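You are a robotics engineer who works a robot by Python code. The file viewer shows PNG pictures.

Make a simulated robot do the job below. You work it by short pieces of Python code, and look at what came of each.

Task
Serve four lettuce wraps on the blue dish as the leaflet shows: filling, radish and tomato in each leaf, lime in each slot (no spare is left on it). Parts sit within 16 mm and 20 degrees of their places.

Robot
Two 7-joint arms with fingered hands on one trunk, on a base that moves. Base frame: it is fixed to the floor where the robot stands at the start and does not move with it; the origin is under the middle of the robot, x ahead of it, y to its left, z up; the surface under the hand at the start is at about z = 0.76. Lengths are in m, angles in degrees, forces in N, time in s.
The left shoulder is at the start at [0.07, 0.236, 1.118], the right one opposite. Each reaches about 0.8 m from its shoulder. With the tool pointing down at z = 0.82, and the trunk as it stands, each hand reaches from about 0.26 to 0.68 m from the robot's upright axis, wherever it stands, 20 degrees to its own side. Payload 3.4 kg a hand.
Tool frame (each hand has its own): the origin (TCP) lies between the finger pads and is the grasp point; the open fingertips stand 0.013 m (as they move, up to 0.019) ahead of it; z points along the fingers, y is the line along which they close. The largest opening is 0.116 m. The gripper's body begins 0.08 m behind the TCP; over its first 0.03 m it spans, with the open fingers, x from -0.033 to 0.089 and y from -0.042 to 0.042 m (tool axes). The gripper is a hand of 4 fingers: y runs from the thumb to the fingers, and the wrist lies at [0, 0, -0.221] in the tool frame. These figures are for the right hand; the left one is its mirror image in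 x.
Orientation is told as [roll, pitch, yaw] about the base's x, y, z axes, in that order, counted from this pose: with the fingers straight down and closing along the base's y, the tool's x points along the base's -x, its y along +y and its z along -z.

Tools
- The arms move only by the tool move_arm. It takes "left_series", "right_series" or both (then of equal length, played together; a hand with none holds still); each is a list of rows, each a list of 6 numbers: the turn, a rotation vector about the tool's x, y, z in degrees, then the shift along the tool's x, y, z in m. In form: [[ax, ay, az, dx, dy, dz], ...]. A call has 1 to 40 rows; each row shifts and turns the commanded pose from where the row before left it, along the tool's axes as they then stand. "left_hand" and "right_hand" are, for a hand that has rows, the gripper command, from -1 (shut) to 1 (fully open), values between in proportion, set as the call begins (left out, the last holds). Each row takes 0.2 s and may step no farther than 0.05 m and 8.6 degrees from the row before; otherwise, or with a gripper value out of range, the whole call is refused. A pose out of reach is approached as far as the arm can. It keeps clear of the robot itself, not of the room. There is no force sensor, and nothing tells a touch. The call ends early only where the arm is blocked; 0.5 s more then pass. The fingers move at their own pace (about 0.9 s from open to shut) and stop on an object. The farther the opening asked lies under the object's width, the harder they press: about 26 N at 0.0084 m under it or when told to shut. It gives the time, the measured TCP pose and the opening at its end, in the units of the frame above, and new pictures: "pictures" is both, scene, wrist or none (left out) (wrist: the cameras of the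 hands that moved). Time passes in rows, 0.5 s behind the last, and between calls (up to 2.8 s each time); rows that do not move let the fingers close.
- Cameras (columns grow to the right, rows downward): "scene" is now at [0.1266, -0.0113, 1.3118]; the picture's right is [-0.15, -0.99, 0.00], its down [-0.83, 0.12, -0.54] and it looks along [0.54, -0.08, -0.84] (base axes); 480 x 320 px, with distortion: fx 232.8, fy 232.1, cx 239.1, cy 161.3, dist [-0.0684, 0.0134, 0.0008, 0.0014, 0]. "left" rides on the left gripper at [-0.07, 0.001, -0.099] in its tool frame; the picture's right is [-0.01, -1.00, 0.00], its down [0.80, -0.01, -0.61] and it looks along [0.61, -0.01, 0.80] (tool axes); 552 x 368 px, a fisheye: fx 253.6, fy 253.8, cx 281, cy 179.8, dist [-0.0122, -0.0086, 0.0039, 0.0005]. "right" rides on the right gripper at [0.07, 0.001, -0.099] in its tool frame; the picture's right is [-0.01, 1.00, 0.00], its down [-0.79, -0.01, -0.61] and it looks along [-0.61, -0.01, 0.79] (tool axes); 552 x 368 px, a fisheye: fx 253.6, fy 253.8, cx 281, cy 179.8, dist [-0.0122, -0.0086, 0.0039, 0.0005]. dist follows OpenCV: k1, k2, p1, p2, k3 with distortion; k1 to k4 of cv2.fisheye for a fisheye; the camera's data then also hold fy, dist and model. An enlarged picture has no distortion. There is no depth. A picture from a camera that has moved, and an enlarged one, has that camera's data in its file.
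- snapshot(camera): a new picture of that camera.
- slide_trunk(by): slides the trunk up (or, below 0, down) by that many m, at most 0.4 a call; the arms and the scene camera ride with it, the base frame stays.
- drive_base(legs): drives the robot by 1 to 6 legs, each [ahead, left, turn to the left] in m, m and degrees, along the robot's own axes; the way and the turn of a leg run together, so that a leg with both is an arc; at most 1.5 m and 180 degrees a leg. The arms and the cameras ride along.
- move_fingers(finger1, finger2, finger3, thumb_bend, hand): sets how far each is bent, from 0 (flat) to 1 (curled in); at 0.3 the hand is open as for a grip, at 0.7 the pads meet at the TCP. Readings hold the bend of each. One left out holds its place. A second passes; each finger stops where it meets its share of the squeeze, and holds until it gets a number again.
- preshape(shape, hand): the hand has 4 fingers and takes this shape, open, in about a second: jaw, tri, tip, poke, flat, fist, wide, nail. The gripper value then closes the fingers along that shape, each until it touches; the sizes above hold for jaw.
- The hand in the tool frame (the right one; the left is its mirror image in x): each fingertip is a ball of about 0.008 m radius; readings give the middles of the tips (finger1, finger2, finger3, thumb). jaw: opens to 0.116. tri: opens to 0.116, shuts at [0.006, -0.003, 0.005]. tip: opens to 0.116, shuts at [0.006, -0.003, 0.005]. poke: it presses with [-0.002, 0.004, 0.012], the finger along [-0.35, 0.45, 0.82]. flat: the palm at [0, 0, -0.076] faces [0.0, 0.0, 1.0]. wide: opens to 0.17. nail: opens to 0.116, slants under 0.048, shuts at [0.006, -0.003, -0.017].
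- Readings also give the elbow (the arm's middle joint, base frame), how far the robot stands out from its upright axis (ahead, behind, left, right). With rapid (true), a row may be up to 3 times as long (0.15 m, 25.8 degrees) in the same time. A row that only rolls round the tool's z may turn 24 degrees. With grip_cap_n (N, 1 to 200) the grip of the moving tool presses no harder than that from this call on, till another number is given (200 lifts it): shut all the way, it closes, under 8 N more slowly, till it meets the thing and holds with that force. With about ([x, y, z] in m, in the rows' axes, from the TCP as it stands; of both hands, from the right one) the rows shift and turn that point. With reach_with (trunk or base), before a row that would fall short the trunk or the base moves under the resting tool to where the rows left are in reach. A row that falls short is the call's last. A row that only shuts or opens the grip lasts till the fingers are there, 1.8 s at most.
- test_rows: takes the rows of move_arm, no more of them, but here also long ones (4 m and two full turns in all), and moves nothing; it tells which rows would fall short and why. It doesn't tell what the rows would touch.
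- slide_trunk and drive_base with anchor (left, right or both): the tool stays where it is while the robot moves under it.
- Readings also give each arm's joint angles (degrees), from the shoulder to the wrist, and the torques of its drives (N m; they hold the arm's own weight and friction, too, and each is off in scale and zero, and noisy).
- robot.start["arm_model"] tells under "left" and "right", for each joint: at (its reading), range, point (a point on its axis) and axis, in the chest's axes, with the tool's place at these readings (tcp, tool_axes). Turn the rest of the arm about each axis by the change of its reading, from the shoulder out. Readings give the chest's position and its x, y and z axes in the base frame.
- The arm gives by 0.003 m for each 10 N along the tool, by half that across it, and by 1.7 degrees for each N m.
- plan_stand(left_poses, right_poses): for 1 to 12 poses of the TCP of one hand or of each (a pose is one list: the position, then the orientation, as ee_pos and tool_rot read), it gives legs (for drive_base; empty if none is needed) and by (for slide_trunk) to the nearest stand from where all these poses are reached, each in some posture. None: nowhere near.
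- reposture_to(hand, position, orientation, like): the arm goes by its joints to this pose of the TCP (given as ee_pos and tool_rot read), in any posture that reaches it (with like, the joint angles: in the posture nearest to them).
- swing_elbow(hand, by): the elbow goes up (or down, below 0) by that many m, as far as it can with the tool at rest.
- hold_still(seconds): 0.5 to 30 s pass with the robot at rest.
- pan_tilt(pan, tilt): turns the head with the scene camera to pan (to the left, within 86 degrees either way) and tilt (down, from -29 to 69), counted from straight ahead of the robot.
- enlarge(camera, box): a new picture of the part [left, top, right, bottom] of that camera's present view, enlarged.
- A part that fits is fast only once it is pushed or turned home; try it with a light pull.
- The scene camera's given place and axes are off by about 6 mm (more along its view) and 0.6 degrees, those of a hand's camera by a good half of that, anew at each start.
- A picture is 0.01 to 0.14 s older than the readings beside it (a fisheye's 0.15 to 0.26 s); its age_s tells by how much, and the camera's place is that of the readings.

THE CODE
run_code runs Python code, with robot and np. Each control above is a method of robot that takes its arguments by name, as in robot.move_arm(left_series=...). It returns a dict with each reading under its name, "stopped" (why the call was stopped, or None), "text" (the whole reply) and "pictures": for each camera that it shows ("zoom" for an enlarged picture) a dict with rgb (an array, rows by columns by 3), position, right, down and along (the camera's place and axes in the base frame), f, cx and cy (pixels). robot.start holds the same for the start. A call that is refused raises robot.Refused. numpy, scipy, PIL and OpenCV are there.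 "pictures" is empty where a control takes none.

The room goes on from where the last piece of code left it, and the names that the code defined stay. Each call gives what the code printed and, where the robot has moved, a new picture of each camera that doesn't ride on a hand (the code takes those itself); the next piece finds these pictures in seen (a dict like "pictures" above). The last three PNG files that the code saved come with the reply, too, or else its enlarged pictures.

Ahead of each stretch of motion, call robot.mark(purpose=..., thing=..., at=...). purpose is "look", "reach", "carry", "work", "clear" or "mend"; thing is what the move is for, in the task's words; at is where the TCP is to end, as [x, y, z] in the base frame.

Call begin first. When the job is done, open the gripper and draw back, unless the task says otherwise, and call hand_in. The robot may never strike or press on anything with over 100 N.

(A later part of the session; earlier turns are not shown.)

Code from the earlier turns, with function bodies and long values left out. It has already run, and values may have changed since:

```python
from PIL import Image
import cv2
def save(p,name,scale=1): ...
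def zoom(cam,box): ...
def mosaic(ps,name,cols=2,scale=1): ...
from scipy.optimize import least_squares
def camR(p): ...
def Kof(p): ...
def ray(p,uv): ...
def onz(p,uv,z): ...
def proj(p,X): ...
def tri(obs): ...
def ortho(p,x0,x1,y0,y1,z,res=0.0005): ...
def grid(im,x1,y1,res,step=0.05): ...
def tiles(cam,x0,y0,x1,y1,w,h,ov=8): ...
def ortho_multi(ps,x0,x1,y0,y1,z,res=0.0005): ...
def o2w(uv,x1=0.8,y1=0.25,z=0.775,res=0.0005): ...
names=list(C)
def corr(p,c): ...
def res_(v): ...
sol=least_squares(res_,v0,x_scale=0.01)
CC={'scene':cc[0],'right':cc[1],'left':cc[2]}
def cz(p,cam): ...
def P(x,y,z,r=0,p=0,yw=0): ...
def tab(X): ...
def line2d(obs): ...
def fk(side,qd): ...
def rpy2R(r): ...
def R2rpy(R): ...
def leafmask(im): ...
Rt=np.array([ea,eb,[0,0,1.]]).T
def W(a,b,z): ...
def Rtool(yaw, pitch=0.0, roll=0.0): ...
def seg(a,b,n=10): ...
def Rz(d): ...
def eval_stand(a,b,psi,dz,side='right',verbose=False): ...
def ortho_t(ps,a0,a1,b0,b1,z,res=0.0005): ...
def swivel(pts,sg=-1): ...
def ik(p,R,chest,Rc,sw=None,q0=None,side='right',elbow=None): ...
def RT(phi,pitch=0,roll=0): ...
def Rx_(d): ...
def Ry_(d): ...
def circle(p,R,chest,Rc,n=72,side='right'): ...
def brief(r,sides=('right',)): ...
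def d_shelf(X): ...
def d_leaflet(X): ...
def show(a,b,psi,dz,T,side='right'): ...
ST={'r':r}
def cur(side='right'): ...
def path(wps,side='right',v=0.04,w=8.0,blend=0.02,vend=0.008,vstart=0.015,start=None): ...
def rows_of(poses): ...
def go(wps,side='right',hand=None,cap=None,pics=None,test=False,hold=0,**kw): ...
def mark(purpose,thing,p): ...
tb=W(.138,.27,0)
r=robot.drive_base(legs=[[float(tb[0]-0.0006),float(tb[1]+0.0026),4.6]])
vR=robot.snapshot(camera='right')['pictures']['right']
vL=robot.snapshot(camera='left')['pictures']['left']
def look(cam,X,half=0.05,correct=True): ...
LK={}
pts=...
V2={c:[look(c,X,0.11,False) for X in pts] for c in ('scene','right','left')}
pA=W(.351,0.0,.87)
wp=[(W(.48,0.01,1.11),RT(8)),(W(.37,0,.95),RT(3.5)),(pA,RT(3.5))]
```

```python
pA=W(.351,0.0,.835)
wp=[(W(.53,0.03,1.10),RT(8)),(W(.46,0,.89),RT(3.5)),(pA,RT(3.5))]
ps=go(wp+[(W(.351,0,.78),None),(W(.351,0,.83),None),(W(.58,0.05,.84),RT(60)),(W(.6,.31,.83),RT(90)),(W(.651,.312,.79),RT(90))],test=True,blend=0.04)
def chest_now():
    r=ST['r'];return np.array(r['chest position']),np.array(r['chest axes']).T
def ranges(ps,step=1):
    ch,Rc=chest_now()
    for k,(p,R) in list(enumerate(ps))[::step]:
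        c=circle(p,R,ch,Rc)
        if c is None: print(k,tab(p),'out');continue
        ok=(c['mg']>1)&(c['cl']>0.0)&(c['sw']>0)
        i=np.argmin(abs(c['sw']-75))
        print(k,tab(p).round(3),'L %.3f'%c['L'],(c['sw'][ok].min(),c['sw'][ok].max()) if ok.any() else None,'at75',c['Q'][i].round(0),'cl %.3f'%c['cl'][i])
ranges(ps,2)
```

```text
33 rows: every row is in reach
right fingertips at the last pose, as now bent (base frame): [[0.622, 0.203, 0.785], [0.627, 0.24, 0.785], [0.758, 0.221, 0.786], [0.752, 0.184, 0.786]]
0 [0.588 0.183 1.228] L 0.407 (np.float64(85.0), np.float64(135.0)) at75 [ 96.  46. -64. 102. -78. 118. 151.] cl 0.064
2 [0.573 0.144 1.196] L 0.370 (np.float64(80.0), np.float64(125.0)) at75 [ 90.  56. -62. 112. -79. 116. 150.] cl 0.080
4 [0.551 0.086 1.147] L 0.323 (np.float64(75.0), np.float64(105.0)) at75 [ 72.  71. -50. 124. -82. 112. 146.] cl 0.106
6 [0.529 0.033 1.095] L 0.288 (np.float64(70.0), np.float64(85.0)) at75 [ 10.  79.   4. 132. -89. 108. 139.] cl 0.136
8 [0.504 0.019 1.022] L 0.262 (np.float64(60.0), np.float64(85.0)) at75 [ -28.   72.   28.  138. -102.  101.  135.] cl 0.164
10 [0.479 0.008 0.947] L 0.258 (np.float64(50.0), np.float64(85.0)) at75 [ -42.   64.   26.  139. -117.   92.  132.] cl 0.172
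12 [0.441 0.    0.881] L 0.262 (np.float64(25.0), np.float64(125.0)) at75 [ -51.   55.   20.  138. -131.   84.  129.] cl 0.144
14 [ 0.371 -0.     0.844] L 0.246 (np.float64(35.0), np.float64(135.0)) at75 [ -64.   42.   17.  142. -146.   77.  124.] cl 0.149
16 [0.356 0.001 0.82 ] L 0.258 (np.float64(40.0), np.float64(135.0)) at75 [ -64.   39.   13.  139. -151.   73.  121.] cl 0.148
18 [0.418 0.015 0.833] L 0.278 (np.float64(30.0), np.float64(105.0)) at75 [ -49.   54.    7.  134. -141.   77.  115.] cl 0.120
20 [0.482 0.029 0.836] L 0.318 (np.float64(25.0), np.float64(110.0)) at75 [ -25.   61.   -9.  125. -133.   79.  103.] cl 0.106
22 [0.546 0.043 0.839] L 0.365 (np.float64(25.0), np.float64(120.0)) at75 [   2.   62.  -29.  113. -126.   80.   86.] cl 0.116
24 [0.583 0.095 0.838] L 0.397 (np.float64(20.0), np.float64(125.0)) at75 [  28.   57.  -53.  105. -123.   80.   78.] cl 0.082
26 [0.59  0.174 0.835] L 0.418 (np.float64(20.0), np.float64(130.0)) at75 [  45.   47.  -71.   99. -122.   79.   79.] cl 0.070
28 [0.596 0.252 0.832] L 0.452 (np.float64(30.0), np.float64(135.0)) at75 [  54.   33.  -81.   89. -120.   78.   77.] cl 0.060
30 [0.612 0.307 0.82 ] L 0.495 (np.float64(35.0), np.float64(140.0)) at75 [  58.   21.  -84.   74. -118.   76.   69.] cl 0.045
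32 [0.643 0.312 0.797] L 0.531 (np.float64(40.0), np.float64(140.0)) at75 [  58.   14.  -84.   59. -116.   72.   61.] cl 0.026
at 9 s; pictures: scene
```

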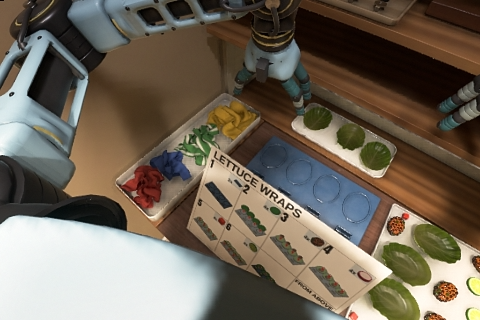

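```python
mark('reach','lettuce leaf',W(.351,0,.78))
r=robot.preshape(shape='wide',hand='right');ST['r']=r;print(r['right_fingertips'],r['right_finger_gap'],r['right_bend'])
r=go(wp,hand=0.75,blend=0.04,pics='wrist');print(r['right_fingertips'],r['right_bend'])
save(r['pictures']['right'],'a.png',2)
r=robot.pan_tilt(pan=-25,tilt=58);ST['r']=r;save(r['pictures']['scene'],'b.png',3)
```

```text
[[0.0191, 0.0916, -0.0116], [-0.0189, 0.0935, -0.0133], [-0.0195, -0.0934, -0.0134], [0.0184, -0.0945, -0.0135]] 0.1696 [0.0, 0.0, 0.0, 0.0]
17 rows; err mm [ 1.1 -3.7  1. ] deg [ 0.1 -0.1  0.1]
t 13.9 stopped None base [0.1615, 0.2533, 5.0] chest [0.1655, 0.2528, 1.2646]
right tab [ 0.3521 -0.0037  0.836 ] rot [0.1, -0.1, -4.9] gap 0.1467 q [46.6, 100.2, -113.3, 142.4, -148.3, 49.2, 163.6] elbow [ 0.284 -0.209  1.273]
   swivel 127
[[0.0191, 0.0818, -0.006], [-0.0201, 0.0812, -0.006], [-0.0194, -0.0825, -0.0064], [0.019, -0.0813, -0.0055]] [0.13, 0.12, 0.12, 0.31]
at 15 s; pictures: scene, a.png, b.png
```

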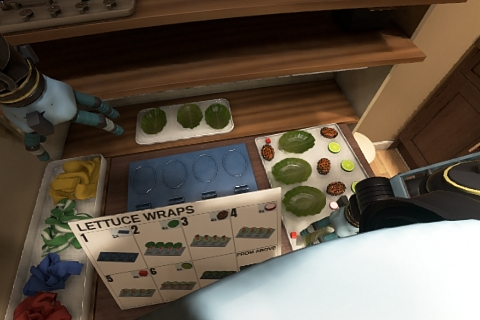

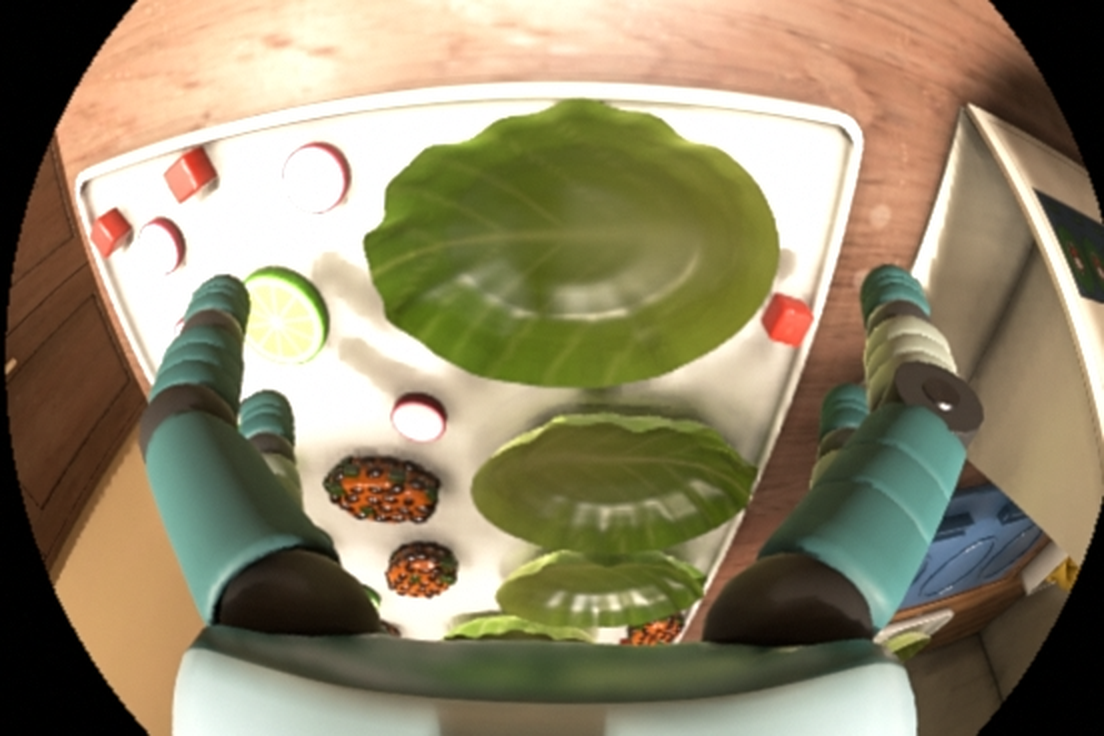

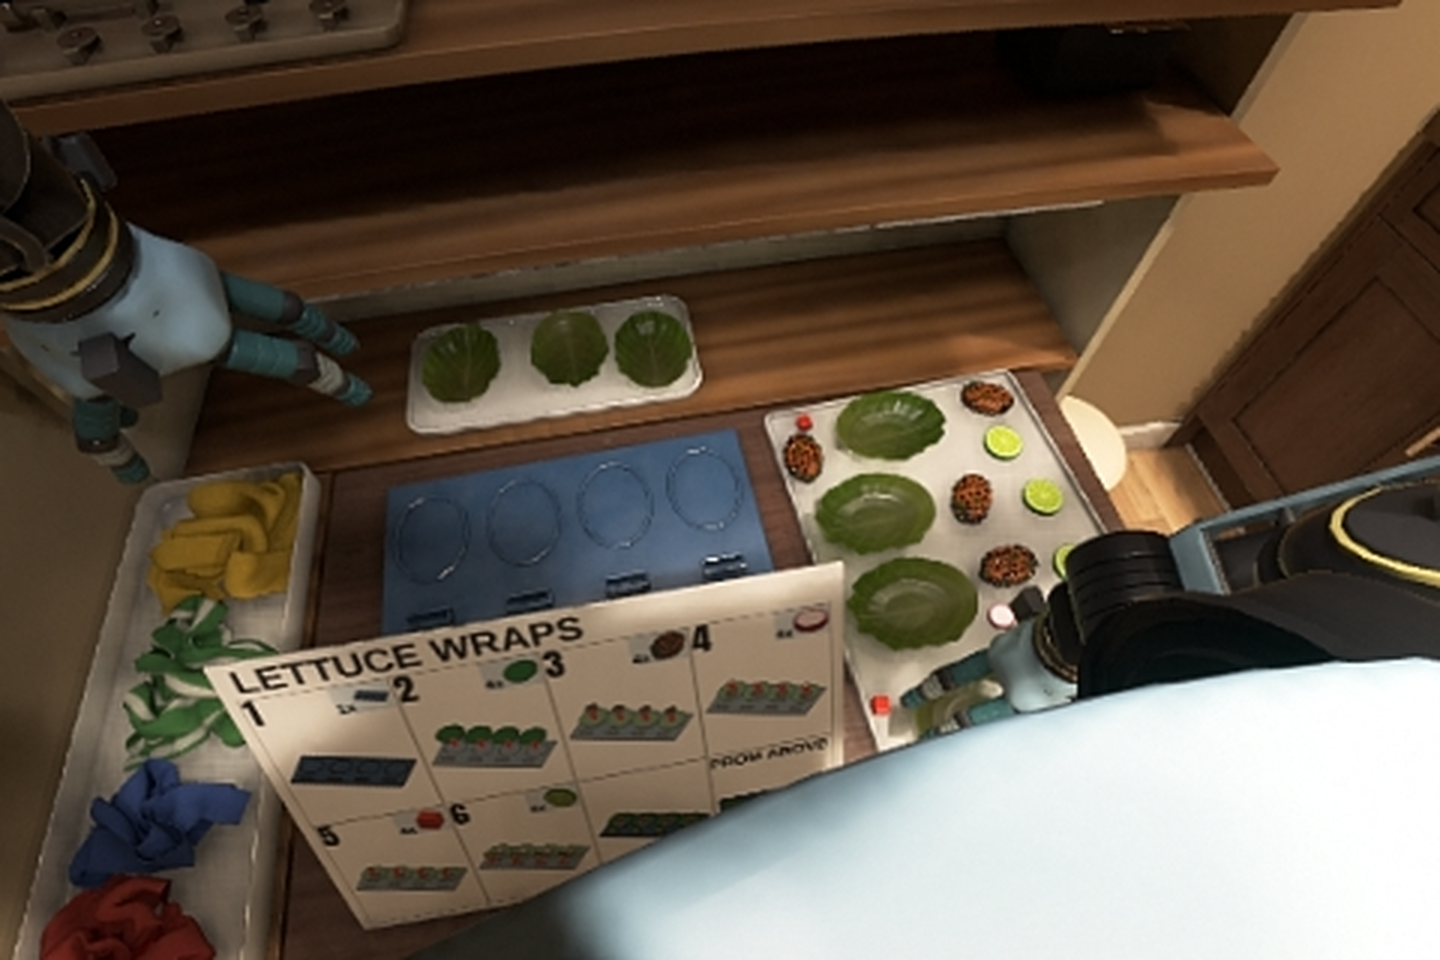

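```python
def fit_leaf(ps,c0,z=0.790,res=0.0004,half=0.09,ang0=90):
    a1,b1=c0[0]+half,c0[1]+half
    im=ortho_t(ps,c0[0]-half,a1,c0[1]-half,b1,z,res);m=leafmask(im)
    m=cv2.morphologyEx(m,cv2.MORPH_OPEN,np.ones((3,3),np.uint8))
    c=np.array(c0[:2],float);ang=np.radians(ang0);ax=np.array([0.066,0.0495])
    for it in range(4):
        P=[]
        for t in np.radians(np.arange(0,360,2)):
            e=np.array([[np.cos(ang),-np.sin(ang)],[np.sin(ang),np.cos(ang)]])@(ax*[np.cos(t),np.sin(t)])
            ks=np.linspace(0.8,1.2,120) if it==0 else np.linspace(0.9,1.1,60)
            Q=c+ks[:,None]*e;v=np.clip(((a1-Q[:,0])/res).round().astype(int),0,m.shape[0]-1);u=np.clip(((b1-Q[:,1])/res).round().astype(int),0,m.shape[1]-1)
            mm=m[v,u]
            if mm[:4].all() and not mm.all(): P.append(Q[np.argmin(mm)])
        P=np.array(P)
        def f(x):
            d=(P-x[:2])@np.array([[np.cos(x[2]),-np.sin(x[2])],[np.sin(x[2]),np.cos(x[2])]]);return np.r_[(np.linalg.norm(d/x[3:5],axis=1)-1)*0.057,(x[3:5]-[.066,.0495])*2]
        x=least_squares(f,np.r_[c,ang,ax],loss='soft_l1',f_scale=0.001).x;c,ang,ax=x[:2],x[2],x[3:5]
    for Q in P: cv2.circle(im,(int((b1-Q[1])/res),int((a1-Q[0])/res)),1,(255,0,0),-1)
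    cv2.ellipse(im,(((b1-c[1])/res,(a1-c[0])/res),(2*ax[0]/res,2*ax[1]/res),float(-np.degrees(ang)-90)),(0,255,255),1)
    return c,np.degrees(ang),ax,im
def tips(r=None):
    r=r or ST['r'];return np.array(r['right_ee_pos'])+np.array(r['right_fingertips'])@rpy2R(r['right_tool_rot']).T
def hv(): return [cz(zoom('right',b),'right') for b in ([130,20,430,220],)]
pv=hv();c,ang,ax,im=fit_leaf(pv,(.351,0));print(c,ang,ax)
im2=grid(ortho_t(pv,0.28,0.5,-0.2,0.15,0.773,0.0004),0.5,0.15,0.0004,0.05)
print('tips',tab(tips()))
print('map',{n:tab(X).round(4).tolist() for n,X in zip(names,sol.x[18:].reshape(-1,3)) if n in('lime4','rad1','rad4','t2')})
mosaic([im,im2],'a.png')
```

```text
[0.3517 0.0015] 94.3911909265973 [0.0675 0.0501]
tips [[ 0.3284  0.0771  0.8417]
 [ 0.3675  0.079   0.8418]
 [ 0.3771 -0.0845  0.8419]
 [ 0.3387 -0.0857  0.8409]]
map {'lime4': [0.3881, -0.1217, 0.7735], 'rad1': [0.4419, -0.0653, 0.7723], 'rad4': [0.3287, -0.0926, 0.7724], 't2': [0.3765, 0.0872, 0.7773]}
at 15 s; pictures: a.png
```

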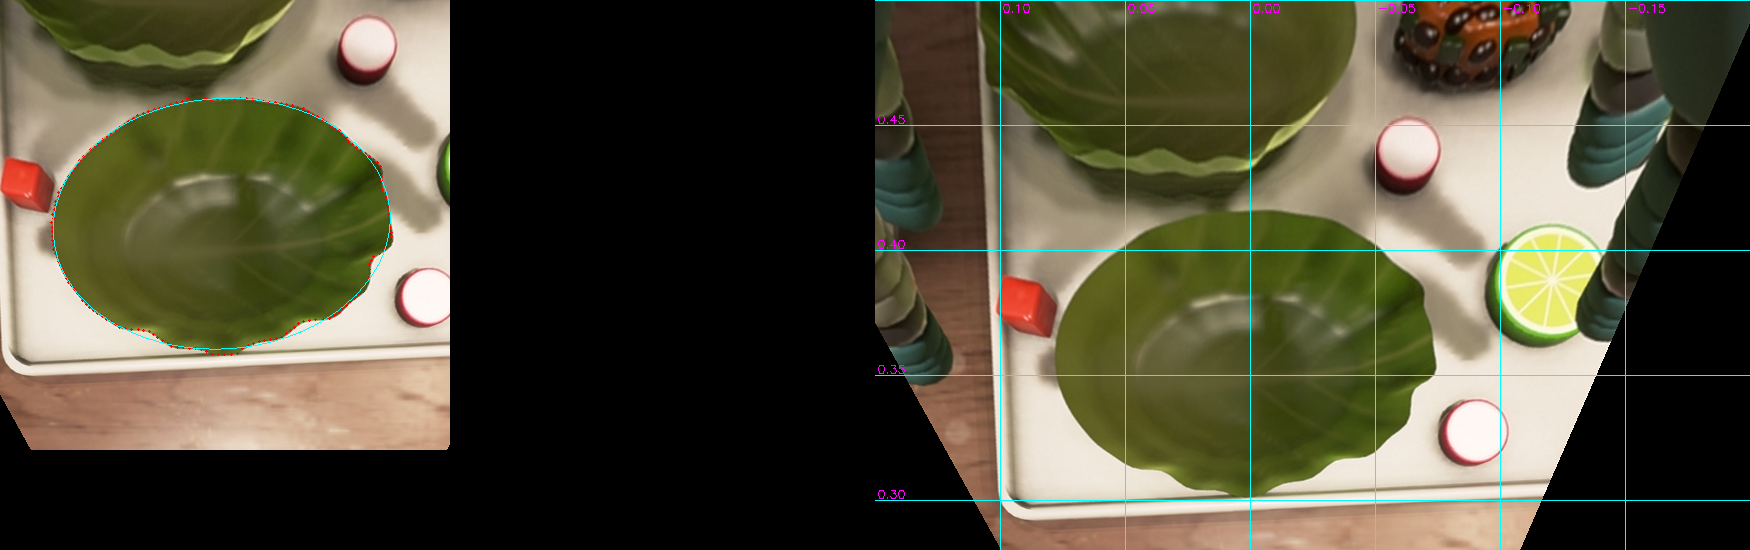

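```python
r=go([(W(.3517,.0015,.805),RT(4.4))])
print(tab(tips()))
```

```text
3 rows; err mm [-2.8  1.3  0.2] deg [-0.2  0.1 -0.2]
t 17.3 stopped None base [0.1615, 0.2533, 5.0] chest [0.1655, 0.2528, 1.2646]
right tab [0.3489 0.0028 0.8052] rot [-0.2, 0.1, -4.3] gap 0.1467 q [45.2, 92.3, -115.3, 137.3, -153.1, 49.1, 169.8] elbow [ 0.312 -0.202  1.249]
   swivel 129
[[ 0.3239  0.083   0.8109]
 [ 0.363   0.0853  0.8109]
 [ 0.3743 -0.078   0.8119]
 [ 0.3359 -0.0796  0.811 ]]
at 17 s; pictures: scene
```

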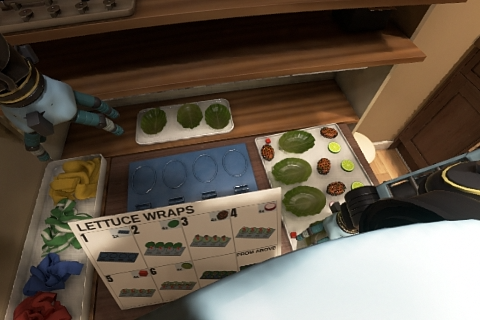

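```python
r=go([(W(.3517,.0015,.783),RT(4.4))])
print(tab(tips()))
def grip(val,cap=None,side='right',pics=None,n=1):
    a={side+'_series':[[0.]*6]*n,side+'_hand':float(val)}
    if cap: a['grip_cap_n']=cap
    if pics: a['pictures']=pics
    r=robot.move_arm(**a);ST['r']=r;brief(r,(side,));print('   tips',r[side+'_fingertips']);return r
p,R=cur()
if np.linalg.norm(p-W(.3517,.0015,.783))<0.005:
    r=grip(0.2,cap=8,pics='wrist');save(r['pictures']['right'],'a.png',2);print(r['text'])
```

```text
2 rows; err mm [-0.9  1.9 -1.4] deg [-0.2  0.2  0.2]
t 18.1 stopped None base [0.1615, 0.2533, 5.0] chest [0.1658, 0.2527, 1.2646]
right tab [0.3508 0.0034 0.7816] rot [-0.2, 0.2, -3.9] gap 0.1467 q [44.0, 87.8, -115.8, 132.6, -154.7, 47.4, 172.0] elbow [ 0.328 -0.198  1.229]
   swivel 131
[[ 0.3252  0.0834  0.7874]
 [ 0.3643  0.086   0.7872]
 [ 0.3767 -0.0773  0.7882]
 [ 0.3384 -0.0792  0.7875]]
t 19.5 stopped None base [0.1615, 0.2533, 5.0] chest [0.1654, 0.253, 1.2647]
right tab [0.3513 0.0039 0.7831] rot [-0.2, 0.2, -3.9] gap 0.1117 q [44.0, 87.9, -115.7, 132.8, -154.6, 47.5, 171.9] elbow [ 0.326 -0.199  1.232]
   tips [[0.0187, 0.0646, 0.0038], [-0.0193, 0.0664, 0.003], [-0.019, -0.0663, 0.0041], [0.0185, -0.0653, 0.004]]
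time_s: 19.5
left_ee_pos: [0.613, 0.4218, 1.138]
left_tool_rot: [0.0, -14.9, 5.0]
left_finger_gap: 0.1159
left_shape: jaw
left_bend: [0.3, 0.3, 0.3, 0.3]
left_fingertips: [[-0.0189, 0.0655, 0.0047], [0.0195, 0.0659, 0.0056], [0.0194, -0.0657, 0.0049], [-0.0194, -0.0658, 0.0054]]
left_joint angles: [90.8, 42.6, -75.0, 114.4, -97.4, 98.9, -20.2]
left_joint torques: [7.5, -0.81, 7.72, 0.52, -0.41, -0.01, -0.16]
left_elbow: [0.4175, 0.6807, 1.277]
right_ee_pos: [0.348, -0.0481, 0.7831]
right_tool_rot: [-0.2, 0.2, -3.9]
right_finger_gap: 0.1117
right_shape: wide
right_bend: [0.31, 0.29, 0.3, 0.32]
right_fingertips: [[0.0187, 0.0646, 0.0038], [-0.0193, 0.0664, 0.003], [-0.019, -0.0663, 0.0041], [0.0185, -0.0653, 0.004]]
right_joint angles: [44.0, 87.9, -115.7, 132.8, -154.6, 47.5, 171.9]
right_joint torques: [1.95, 5.4, 1.05, 2.79, -0.01, 0.07, 0.05]
right_elbow: [0.2931, -0.2452, 1.2315]
right joints allow a turn about the tool's z of: [0.0, -340.0]
trunk travel left (down, up): [-0.772, 0.168]
robot x, y, heading: [0.1615, 0.2533, 5.0]
stands out: [0.525, 0.263, 0.467, 0.575]
chest position: [0.1654, 0.253, 1.2647]
chest axes: [[0.9961, 0.0878, -0.0016], [-0.0878, 0.9961, 0.0005], [0.0017, -0.0004, 1.0]]
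head pan, tilt: [-25.0, 57.9]
at 20 s; pictures: scene, a.png
```

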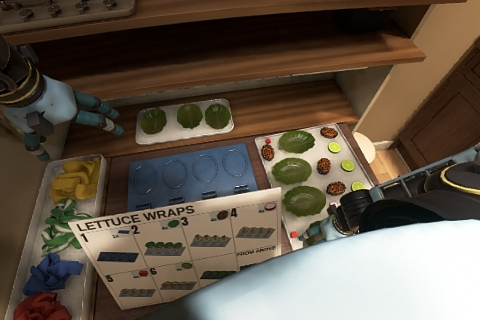

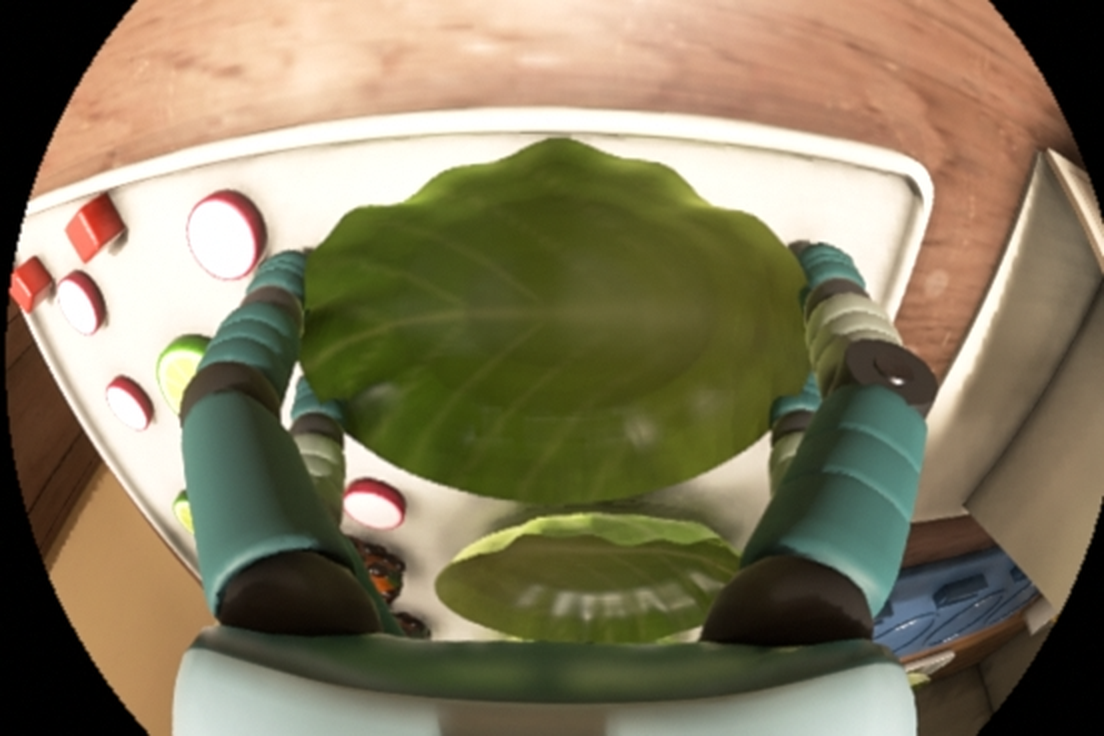

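```python
RING=[W(.6485,.516,0),W(.650,.4125,0),W(.6513,.3095,0),W(.6527,.2062,0)]
mark('carry','lettuce leaf',RING[2]+[0,0,.79])
before=r['pictures']['right']
r=go([(W(.356,.0025,.825),RT(6))],pics='wrist',vstart=0.006)
mosaic([before,r['pictures']['right']],'a.png',scale=1.4)
print(r['right_fingertips'])
```

```text
4 rows; err mm [-0.8 -3.4 -0.2] deg [ 0.2 -0.3  0.1]
t 20.9 stopped None base [0.1615, 0.2533, 5.0] chest [0.1654, 0.2528, 1.2646]
right tab [ 0.3552 -0.0009  0.8248] rot [0.2, -0.3, -2.4] gap 0.1116 q [45.3, 97.2, -112.6, 140.4, -149.6, 48.9, 163.4] elbow [ 0.297 -0.208  1.263]
   swivel 127
[[0.0187, 0.0646, 0.0038], [-0.0188, 0.0658, 0.0037], [-0.019, -0.0663, 0.0041], [0.0185, -0.0653, 0.004]]
at 21 s; pictures: scene, a.png
```

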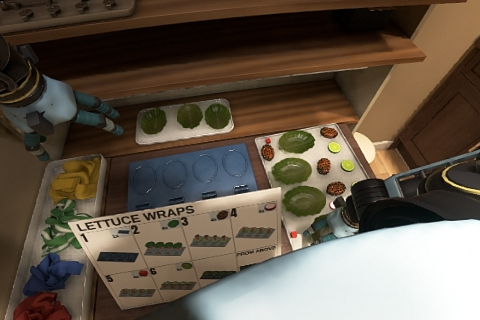

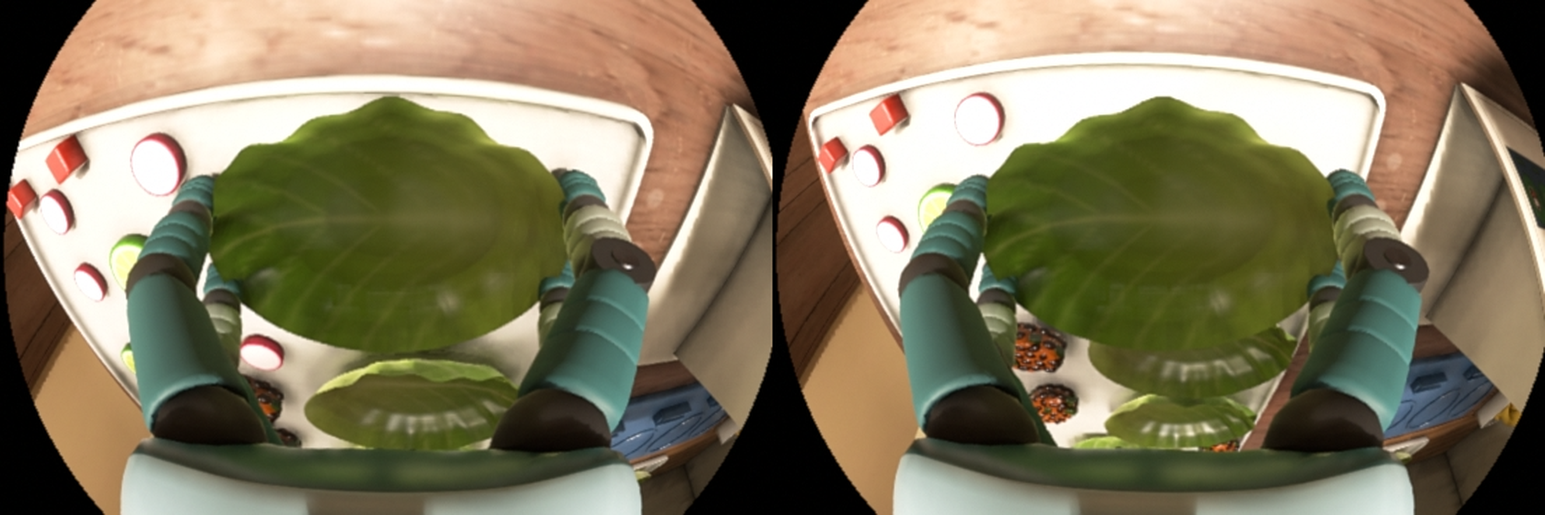

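```python
wp=[(W(.52,.02,.825),RT(50)),(W(.585,.12,.825),RT(85)),(W(.59,.2,.825),RT(90.8))]
ps=go(wp,test=True,blend=0.04)
r=go(wp,blend=0.04,v=0.035)
p,R=cur();Wr=p-0.2215*R[:,2]
z1=look('scene',Wr,0.14);z2=look('left',Wr,0.14)
def drawpts(z,X,rad=None):
    im=np.asarray(z['rgb']).astype(np.uint8).copy()
    for x in np.atleast_2d(X):
        uv=proj(z,x);cv2.circle(im,(int(uv[0]),int(uv[1])),2,(255,0,255),-1)
        if rad:
            d=(x-z['position'])@camR(z)[:,2];cv2.circle(im,(int(uv[0]),int(uv[1])),int(z['f']*rad/d),(0,255,255),1)
    return im
E=np.array(r['right_elbow'])
mosaic([drawpts(z1,seg(Wr,E,4),0.05),drawpts(z2,seg(Wr,E,4),0.05)],'a.png',scale=1.5)
```

```text
15 rows: every row is in reach
right fingertips at the last pose, as now bent (base frame): [[0.547, 0.102, 0.82], [0.552, 0.14, 0.82], [0.682, 0.122, 0.82], [0.676, 0.084, 0.82]]
15 rows; err mm [-0.3  2.4 -1.1] deg [-0.3  0.  -0.2]
t 24.4 stopped None base [0.1615, 0.2533, 5.0] chest [0.1668, 0.255, 1.2645]
right tab [0.5897 0.2024 0.8239] rot [0.0, 0.3, 82.1] gap 0.1118 q [64.9, 43.2, -97.5, 96.2, -112.3, 68.3, 71.5] elbow [ 0.478 -0.053  1.17 ]
   swivel 91
at 24 s; pictures: scene, a.png
```

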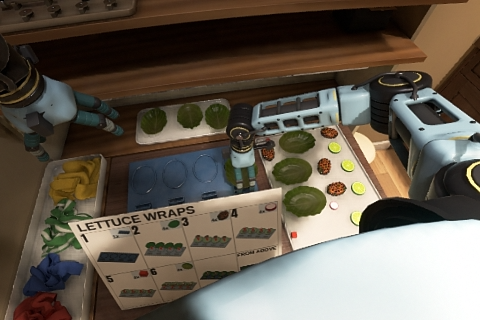

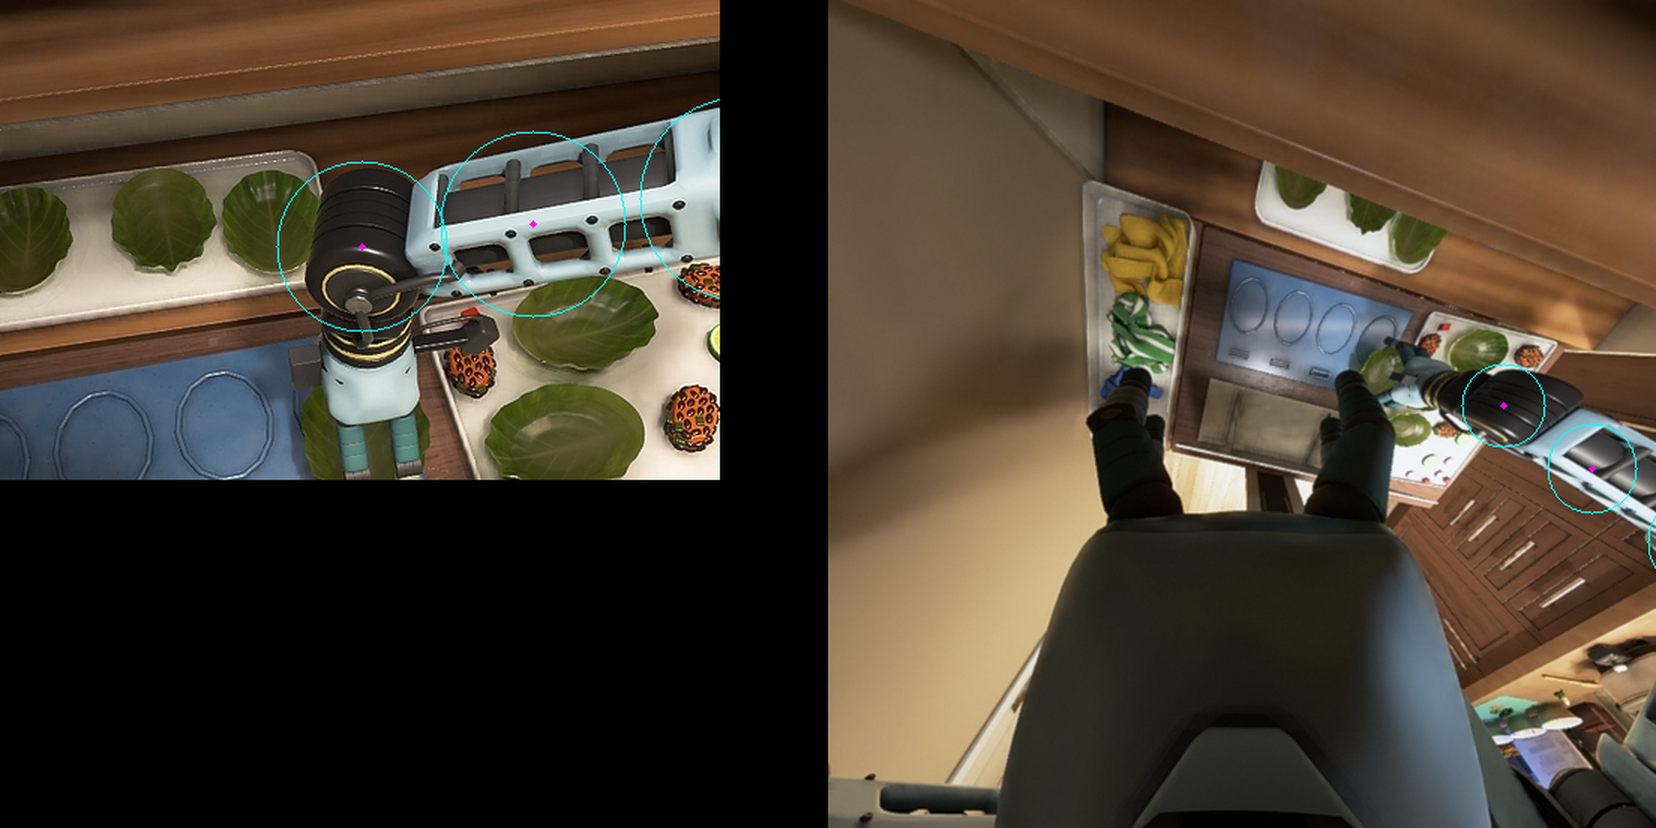

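```python
def phi_of(R): y=Rt.T@R[:,1];return np.degrees(np.arctan2(y[1],y[0]))-90
def inhand_leaf(dz):
    p,R=cur();t=tab(p);ph=phi_of(R)
    c,ang,ax,im=fit_leaf([cz(zoom('right',[130,40,430,280]),'right')],t[:2],z=p[2]+dz,ang0=ph+90)
    print('leaf - tcp (a,b)',(c-t[:2]).round(4),'angle diff',round(ang-ph-90,1),ax);return c-t[:2],ang-ph-90,im
for dz in (0.006,0.009): off,da,im=inhand_leaf(dz)
Image.fromarray(im).save('a.png')
RING=[W(.6485,.517,0),W(.650,.414,0),W(.6513,.311,0),W(.6527,.2077,0)]
wp=[(W(.625,.30,.815),RT(90.8)),(RING[2]+[0,0,.803],RT(90.8)),(RING[2]+[0,0,.789],RT(90.8))]
ps=go(wp,test=True,blend=0.012)
ch,Rc=chest_now()
for p,R in ps:
    c=circle(p,R,ch,Rc);i=np.argmin(abs(c['sw']-90));print(tab(p).round(3),round(c['cl'][i],3),end='; ')
```

```text
leaf - tcp (a,b) [ 0.0012 -0.0001] angle diff -2.9 [0.0633 0.0503]
leaf - tcp (a,b) [ 0.0011 -0.0025] angle diff -3.0 [0.0611 0.0487]
7 rows: every row is in reach
right fingertips at the last pose, as now bent (base frame): [[0.624, 0.2, 0.786], [0.628, 0.238, 0.786], [0.758, 0.221, 0.786], [0.752, 0.183, 0.785]]
[0.59  0.202 0.824] 0.065; [0.596 0.22  0.822] 0.058; [0.606 0.247 0.82 ] 0.049; [0.616 0.274 0.817] 0.04; [0.625 0.297 0.815] 0.032; [0.64  0.306 0.808] 0.021; [0.65  0.311 0.799] 0.016; [0.651 0.311 0.789] 0.02;
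at 24 s; pictures: scene, a.png
```

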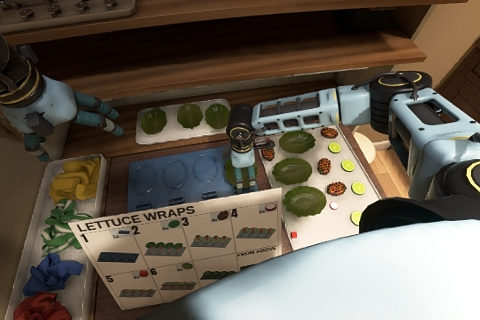

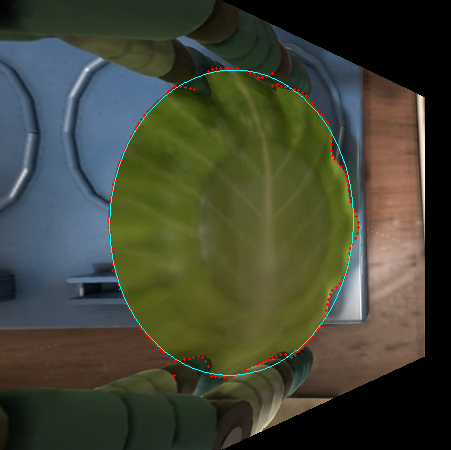

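```python
wp=[(W(.625,.30,.815),RT(91.5)),(W(.6505,.3105,.803),RT(91.5)),(W(.6505,.3105,.789),RT(91.5))]
r=go(wp,blend=0.012,v=0.03,vend=0.005,pics='wrist')
off,da,im=inhand_leaf(0.007)
z2=look('left',RING[2]+[0,0,.78],0.1);z1=look('scene',RING[2]+[0,0,.78],0.1)
mosaic([r['pictures']['right'],im,z1,z2],'a.png',scale=1.3)
```

```text
7 rows; err mm [-0.6  0.7  1.7] deg [ 0.3 -0.1  0.2]
t 26.5 stopped None base [0.1615, 0.2533, 5.0] chest [0.1667, 0.2555, 1.2645]
right tab [0.6499 0.3112 0.7907] rot [-0.1, -0.3, 83.2] gap 0.1115 q [62.9, 14.3, -94.2, 57.6, -107.6, 66.8, 59.8] elbow [0.491 0.081 1.138]
   swivel 86
leaf - tcp (a,b) [0.0021 0.0001] angle diff -1.5 [0.0619 0.0498]
at 26 s; pictures: scene, a.png
```

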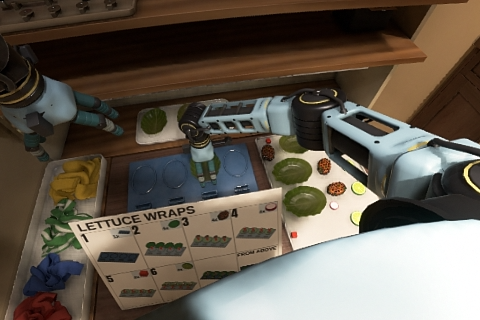

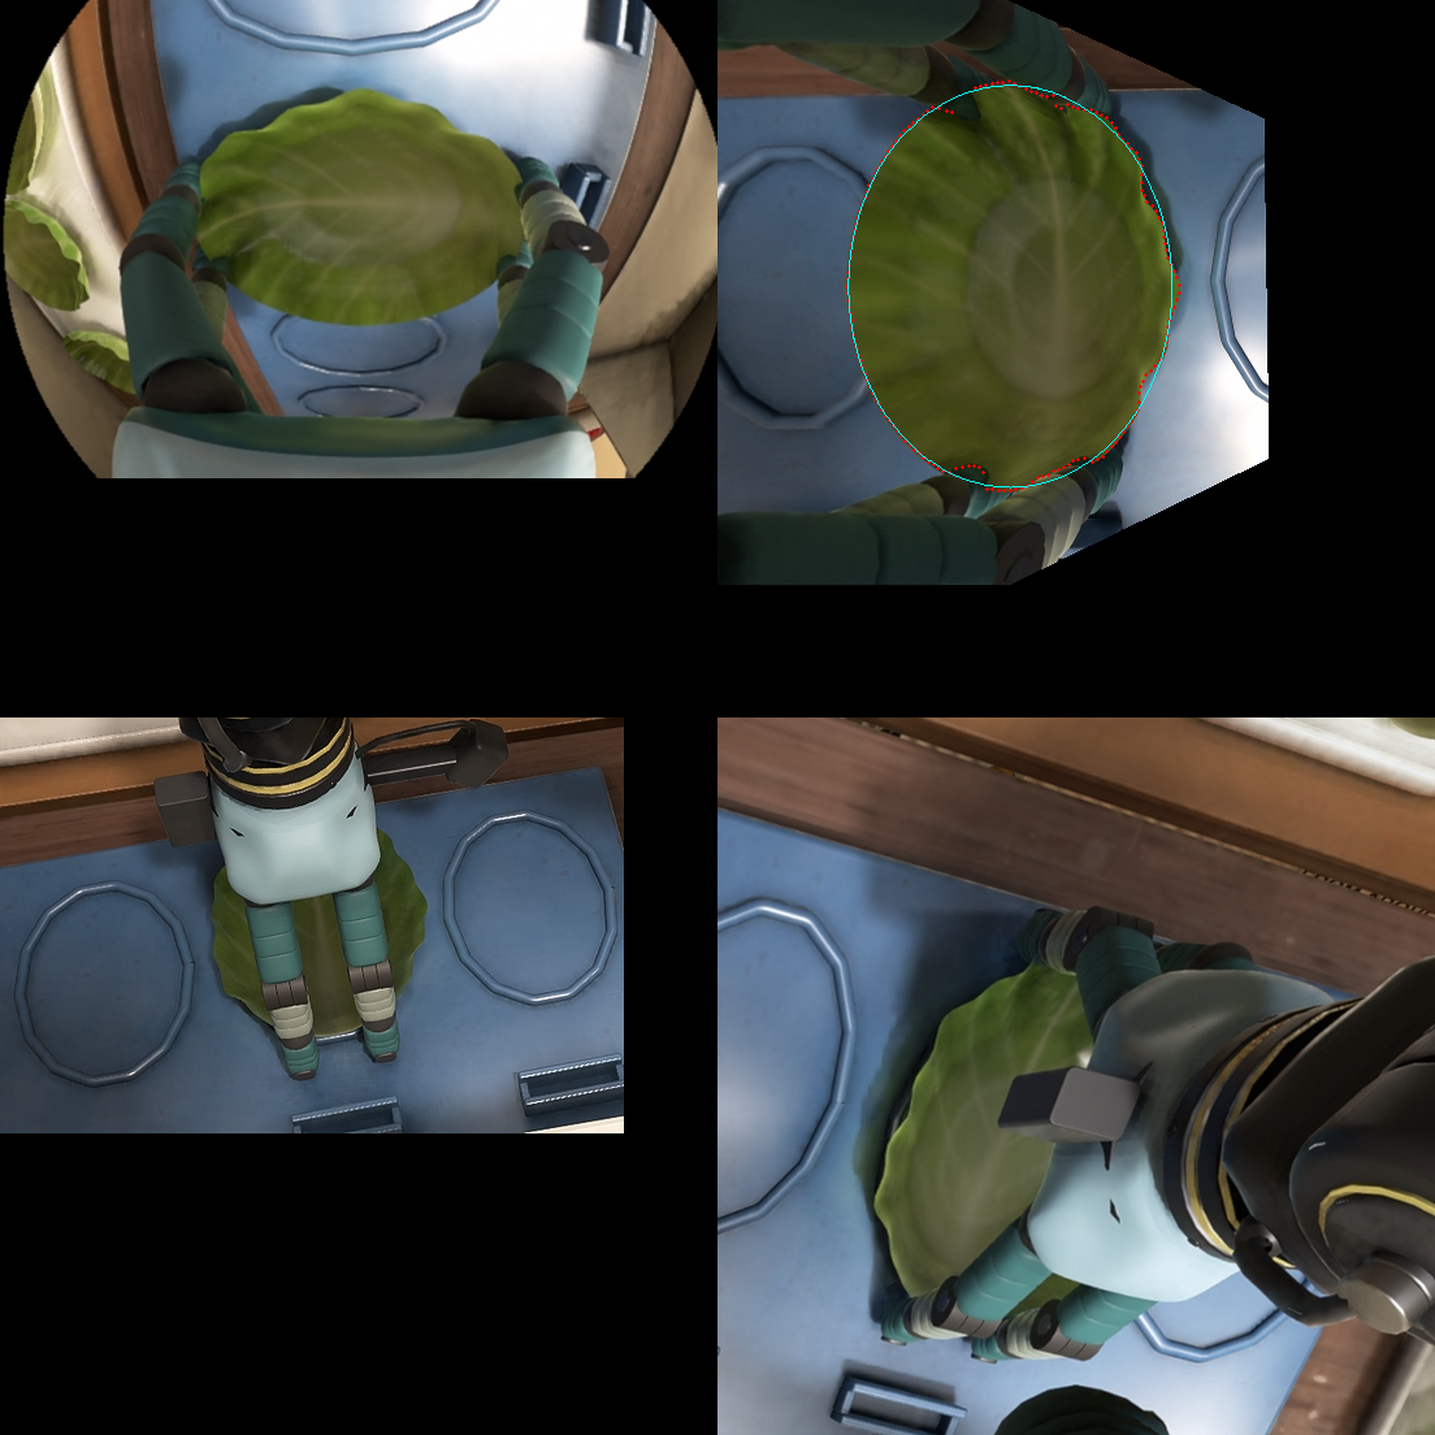

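```python
mark('clear','lettuce leaf',W(.648,.29,.808))
r=grip(0.75)
mark('reach','lettuce leaf',W(.4685,.028,.783))
wp=[(W(.649,.305,.806),RT(91.5)),(W(.635,.24,.815),RT(95)),(W(.55,.06,.835),RT(150)),(W(.4685,.028,.82),RT(181))]
ps=go(wp,test=True,blend=0.015)
r=go(wp,blend=0.015,vstart=0.008,pics='wrist')
pv=hv();c,ang,ax,im=fit_leaf(pv,(.4685,.028));print(c,ang,ax);print(tab(tips()))
z2=look('left',RING[2]+[0,0,.78],0.1);c2,ang2,ax2,im2=fit_leaf([z2],(.651,.311),z=0.795,ang0=0);print('placed',c2,ang2,ax2)
mosaic([r['pictures']['right'],im,z2,im2],'a.png',scale=1.2)
```

```text
t 28.8 stopped None base [0.1615, 0.2533, 5.0] chest [0.167, 0.2553, 1.2645]
right tab [0.6513 0.3106 0.7913] rot [0.0, -0.3, 83.2] gap 0.1516 q [62.8, 14.5, -94.2, 57.7, -107.5, 66.7, 59.6] elbow [0.492 0.081 1.139]
   tips [[0.0185, 0.0823, -0.0063], [-0.0192, 0.0831, -0.0065], [-0.0187, -0.0832, -0.006], [0.0193, -0.0831, -0.0059]]
16 rows: every row is in reach
right fingertips at the last pose, as now bent (base frame): [[0.475, -0.127, 0.824], [0.437, -0.122, 0.824], [0.459, 0.043, 0.825], [0.497, 0.038, 0.825]]
16 rows; err mm [ 0.8  1.2 -1. ] deg [ 0.3 -0.  -0.3]
t 33.3 stopped None base [0.1615, 0.2533, 5.0] chest [0.1658, 0.2537, 1.2657]
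right tab [0.4693 0.0292 0.819 ] rot [-0.3, 0.0, 172.2] gap 0.1516 q [61.8, 82.7, -110.2, 125.5, -125.9, 54.9, -22.2] elbow [ 0.356 -0.188  1.23 ]
   swivel 109
[0.4673 0.0322] 89.60967011270631 [0.0683 0.0507]
[[ 0.4888 -0.0529  0.8249]
 [ 0.4521 -0.054   0.8236]
 [ 0.4496  0.1121  0.8254]
 [ 0.4876  0.1125  0.8253]]
placed [0.6504 0.3092] 1.337534662291272 [0.0668 0.0501]
at 33 s; pictures: scene, a.png
```

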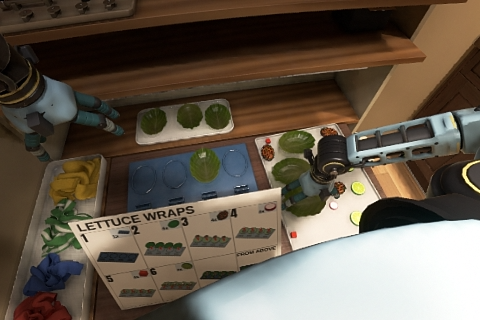

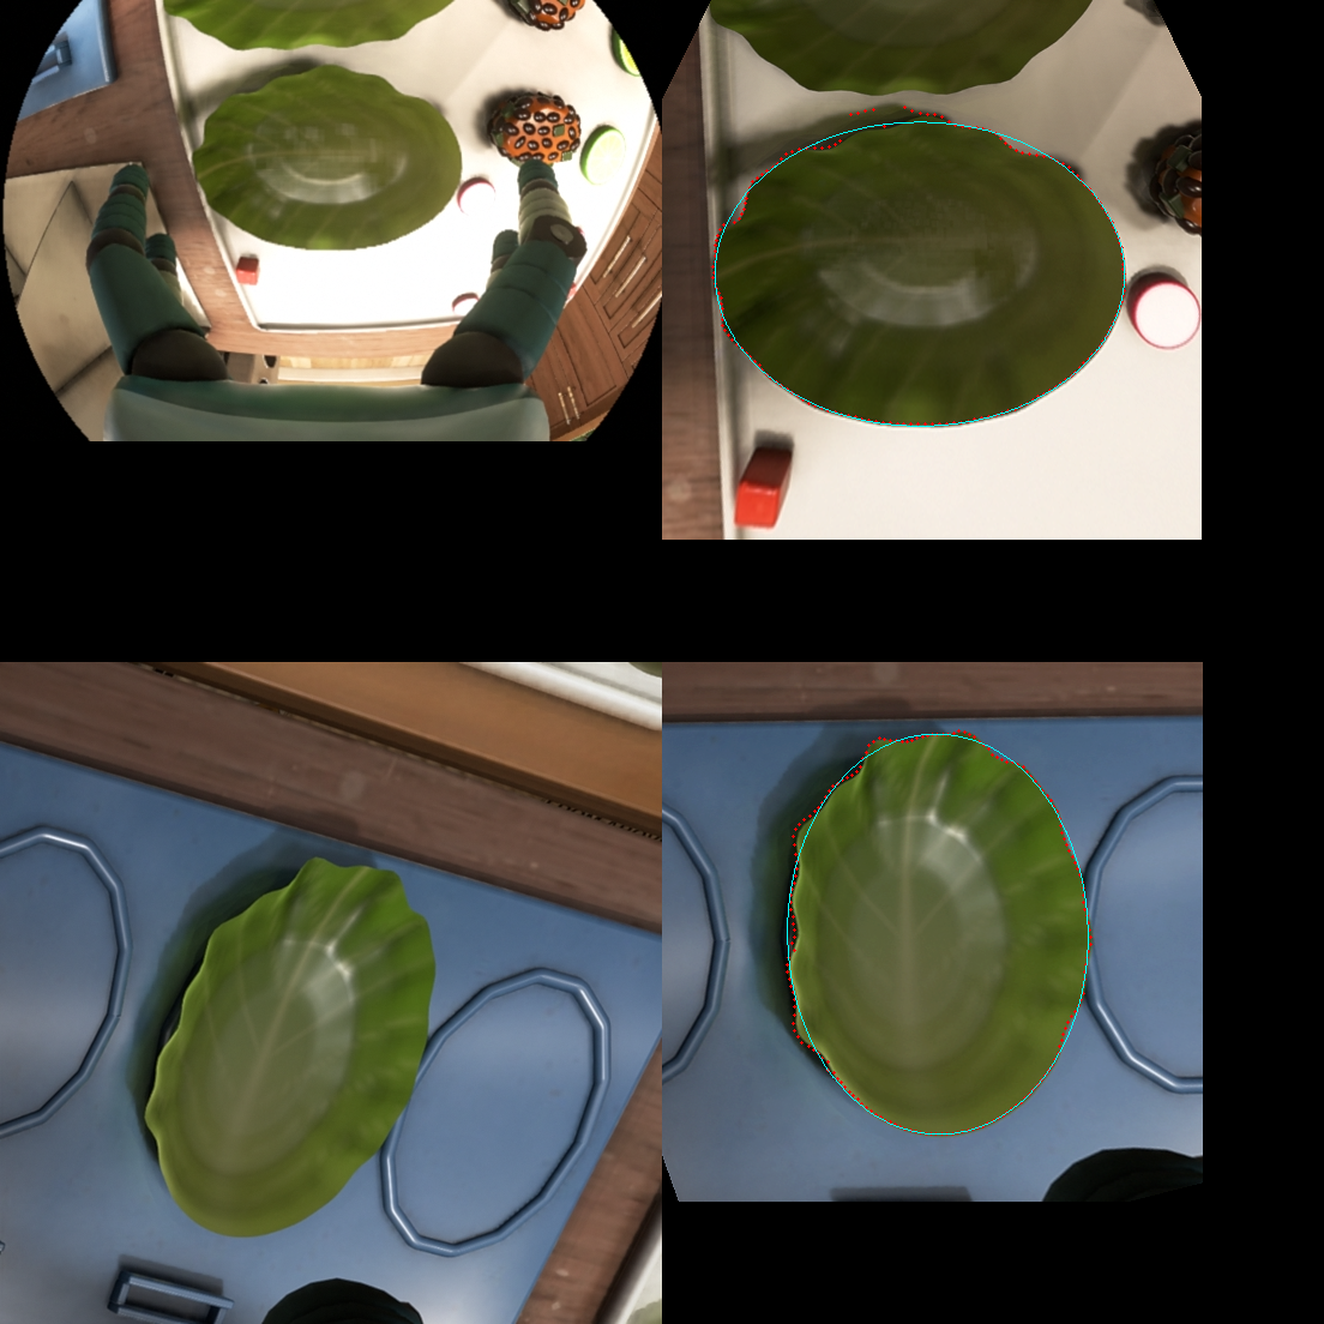

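```python
r=go([(W(.468,.0305,.7835),RT(180))],hand=0.68,vend=0.005)
print(tab(tips()))
r=grip(0.2,cap=8,pics='wrist');before=r['pictures']['right'];zg_=cur()[0][2]
mark('carry','lettuce leaf',RING[3]+[0,0,.79])
r=go([(W(.469,.031,.822),RT(180)),(W(.56,.07,.825),RT(130)),(W(.615,.17,.82),RT(91))],blend=0.02,vstart=0.006,v=0.035,pics='wrist')
off,da,im=inhand_leaf(0.007)
mosaic([before,r['pictures']['right'],im],'a.png',cols=3)
```

```text
3 rows; err mm [-2.1 -2.  -1.2] deg [0.  0.3 0.3]
t 34.3 stopped None base [0.1615, 0.2533, 5.0] chest [0.1659, 0.2537, 1.2657]
right tab [0.4659 0.0285 0.7823] rot [0.0, -0.3, 171.8] gap 0.1446 q [57.8, 77.2, -111.5, 119.5, -129.4, 50.9, -18.5] elbow [ 0.374 -0.174  1.21 ]
   swivel 112
[[ 0.4853 -0.0506  0.7867]
 [ 0.4473 -0.0501  0.7864]
 [ 0.4472  0.1066  0.7855]
 [ 0.4854  0.1078  0.7866]]
t 35.6 stopped None base [0.1615, 0.2533, 5.0] chest [0.1655, 0.2538, 1.2657]
right tab [0.4655 0.0289 0.783 ] rot [-0.1, -0.3, 171.8] gap 0.112 q [57.9, 77.4, -111.5, 119.7, -129.3, 51.0, -18.6] elbow [ 0.373 -0.18   1.213]
   tips [[0.0189, 0.0672, 0.0038], [-0.0193, 0.0639, 0.0039], [-0.0194, -0.0648, 0.0039], [0.0191, -0.067, 0.0041]]
15 rows; err mm [ 2.1  1.7 -1.2] deg [-0.4 -0.3 -0.2]
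t 39.2 stopped None base [0.1615, 0.2533, 5.0] chest [0.1671, 0.2536, 1.2664]
right tab [0.6171 0.1717 0.8188] rot [-0.4, 0.4, 82.3] gap 0.1113 q [65.1, 45.8, -97.2, 92.1, -110.4, 66.3, 64.6] elbow [ 0.47  -0.063  1.172]
   swivel 93
leaf - tcp (a,b) [ 0.0029 -0.0035] angle diff 0.6 [0.0632 0.0503]
at 39 s; pictures: scene, a.png
```

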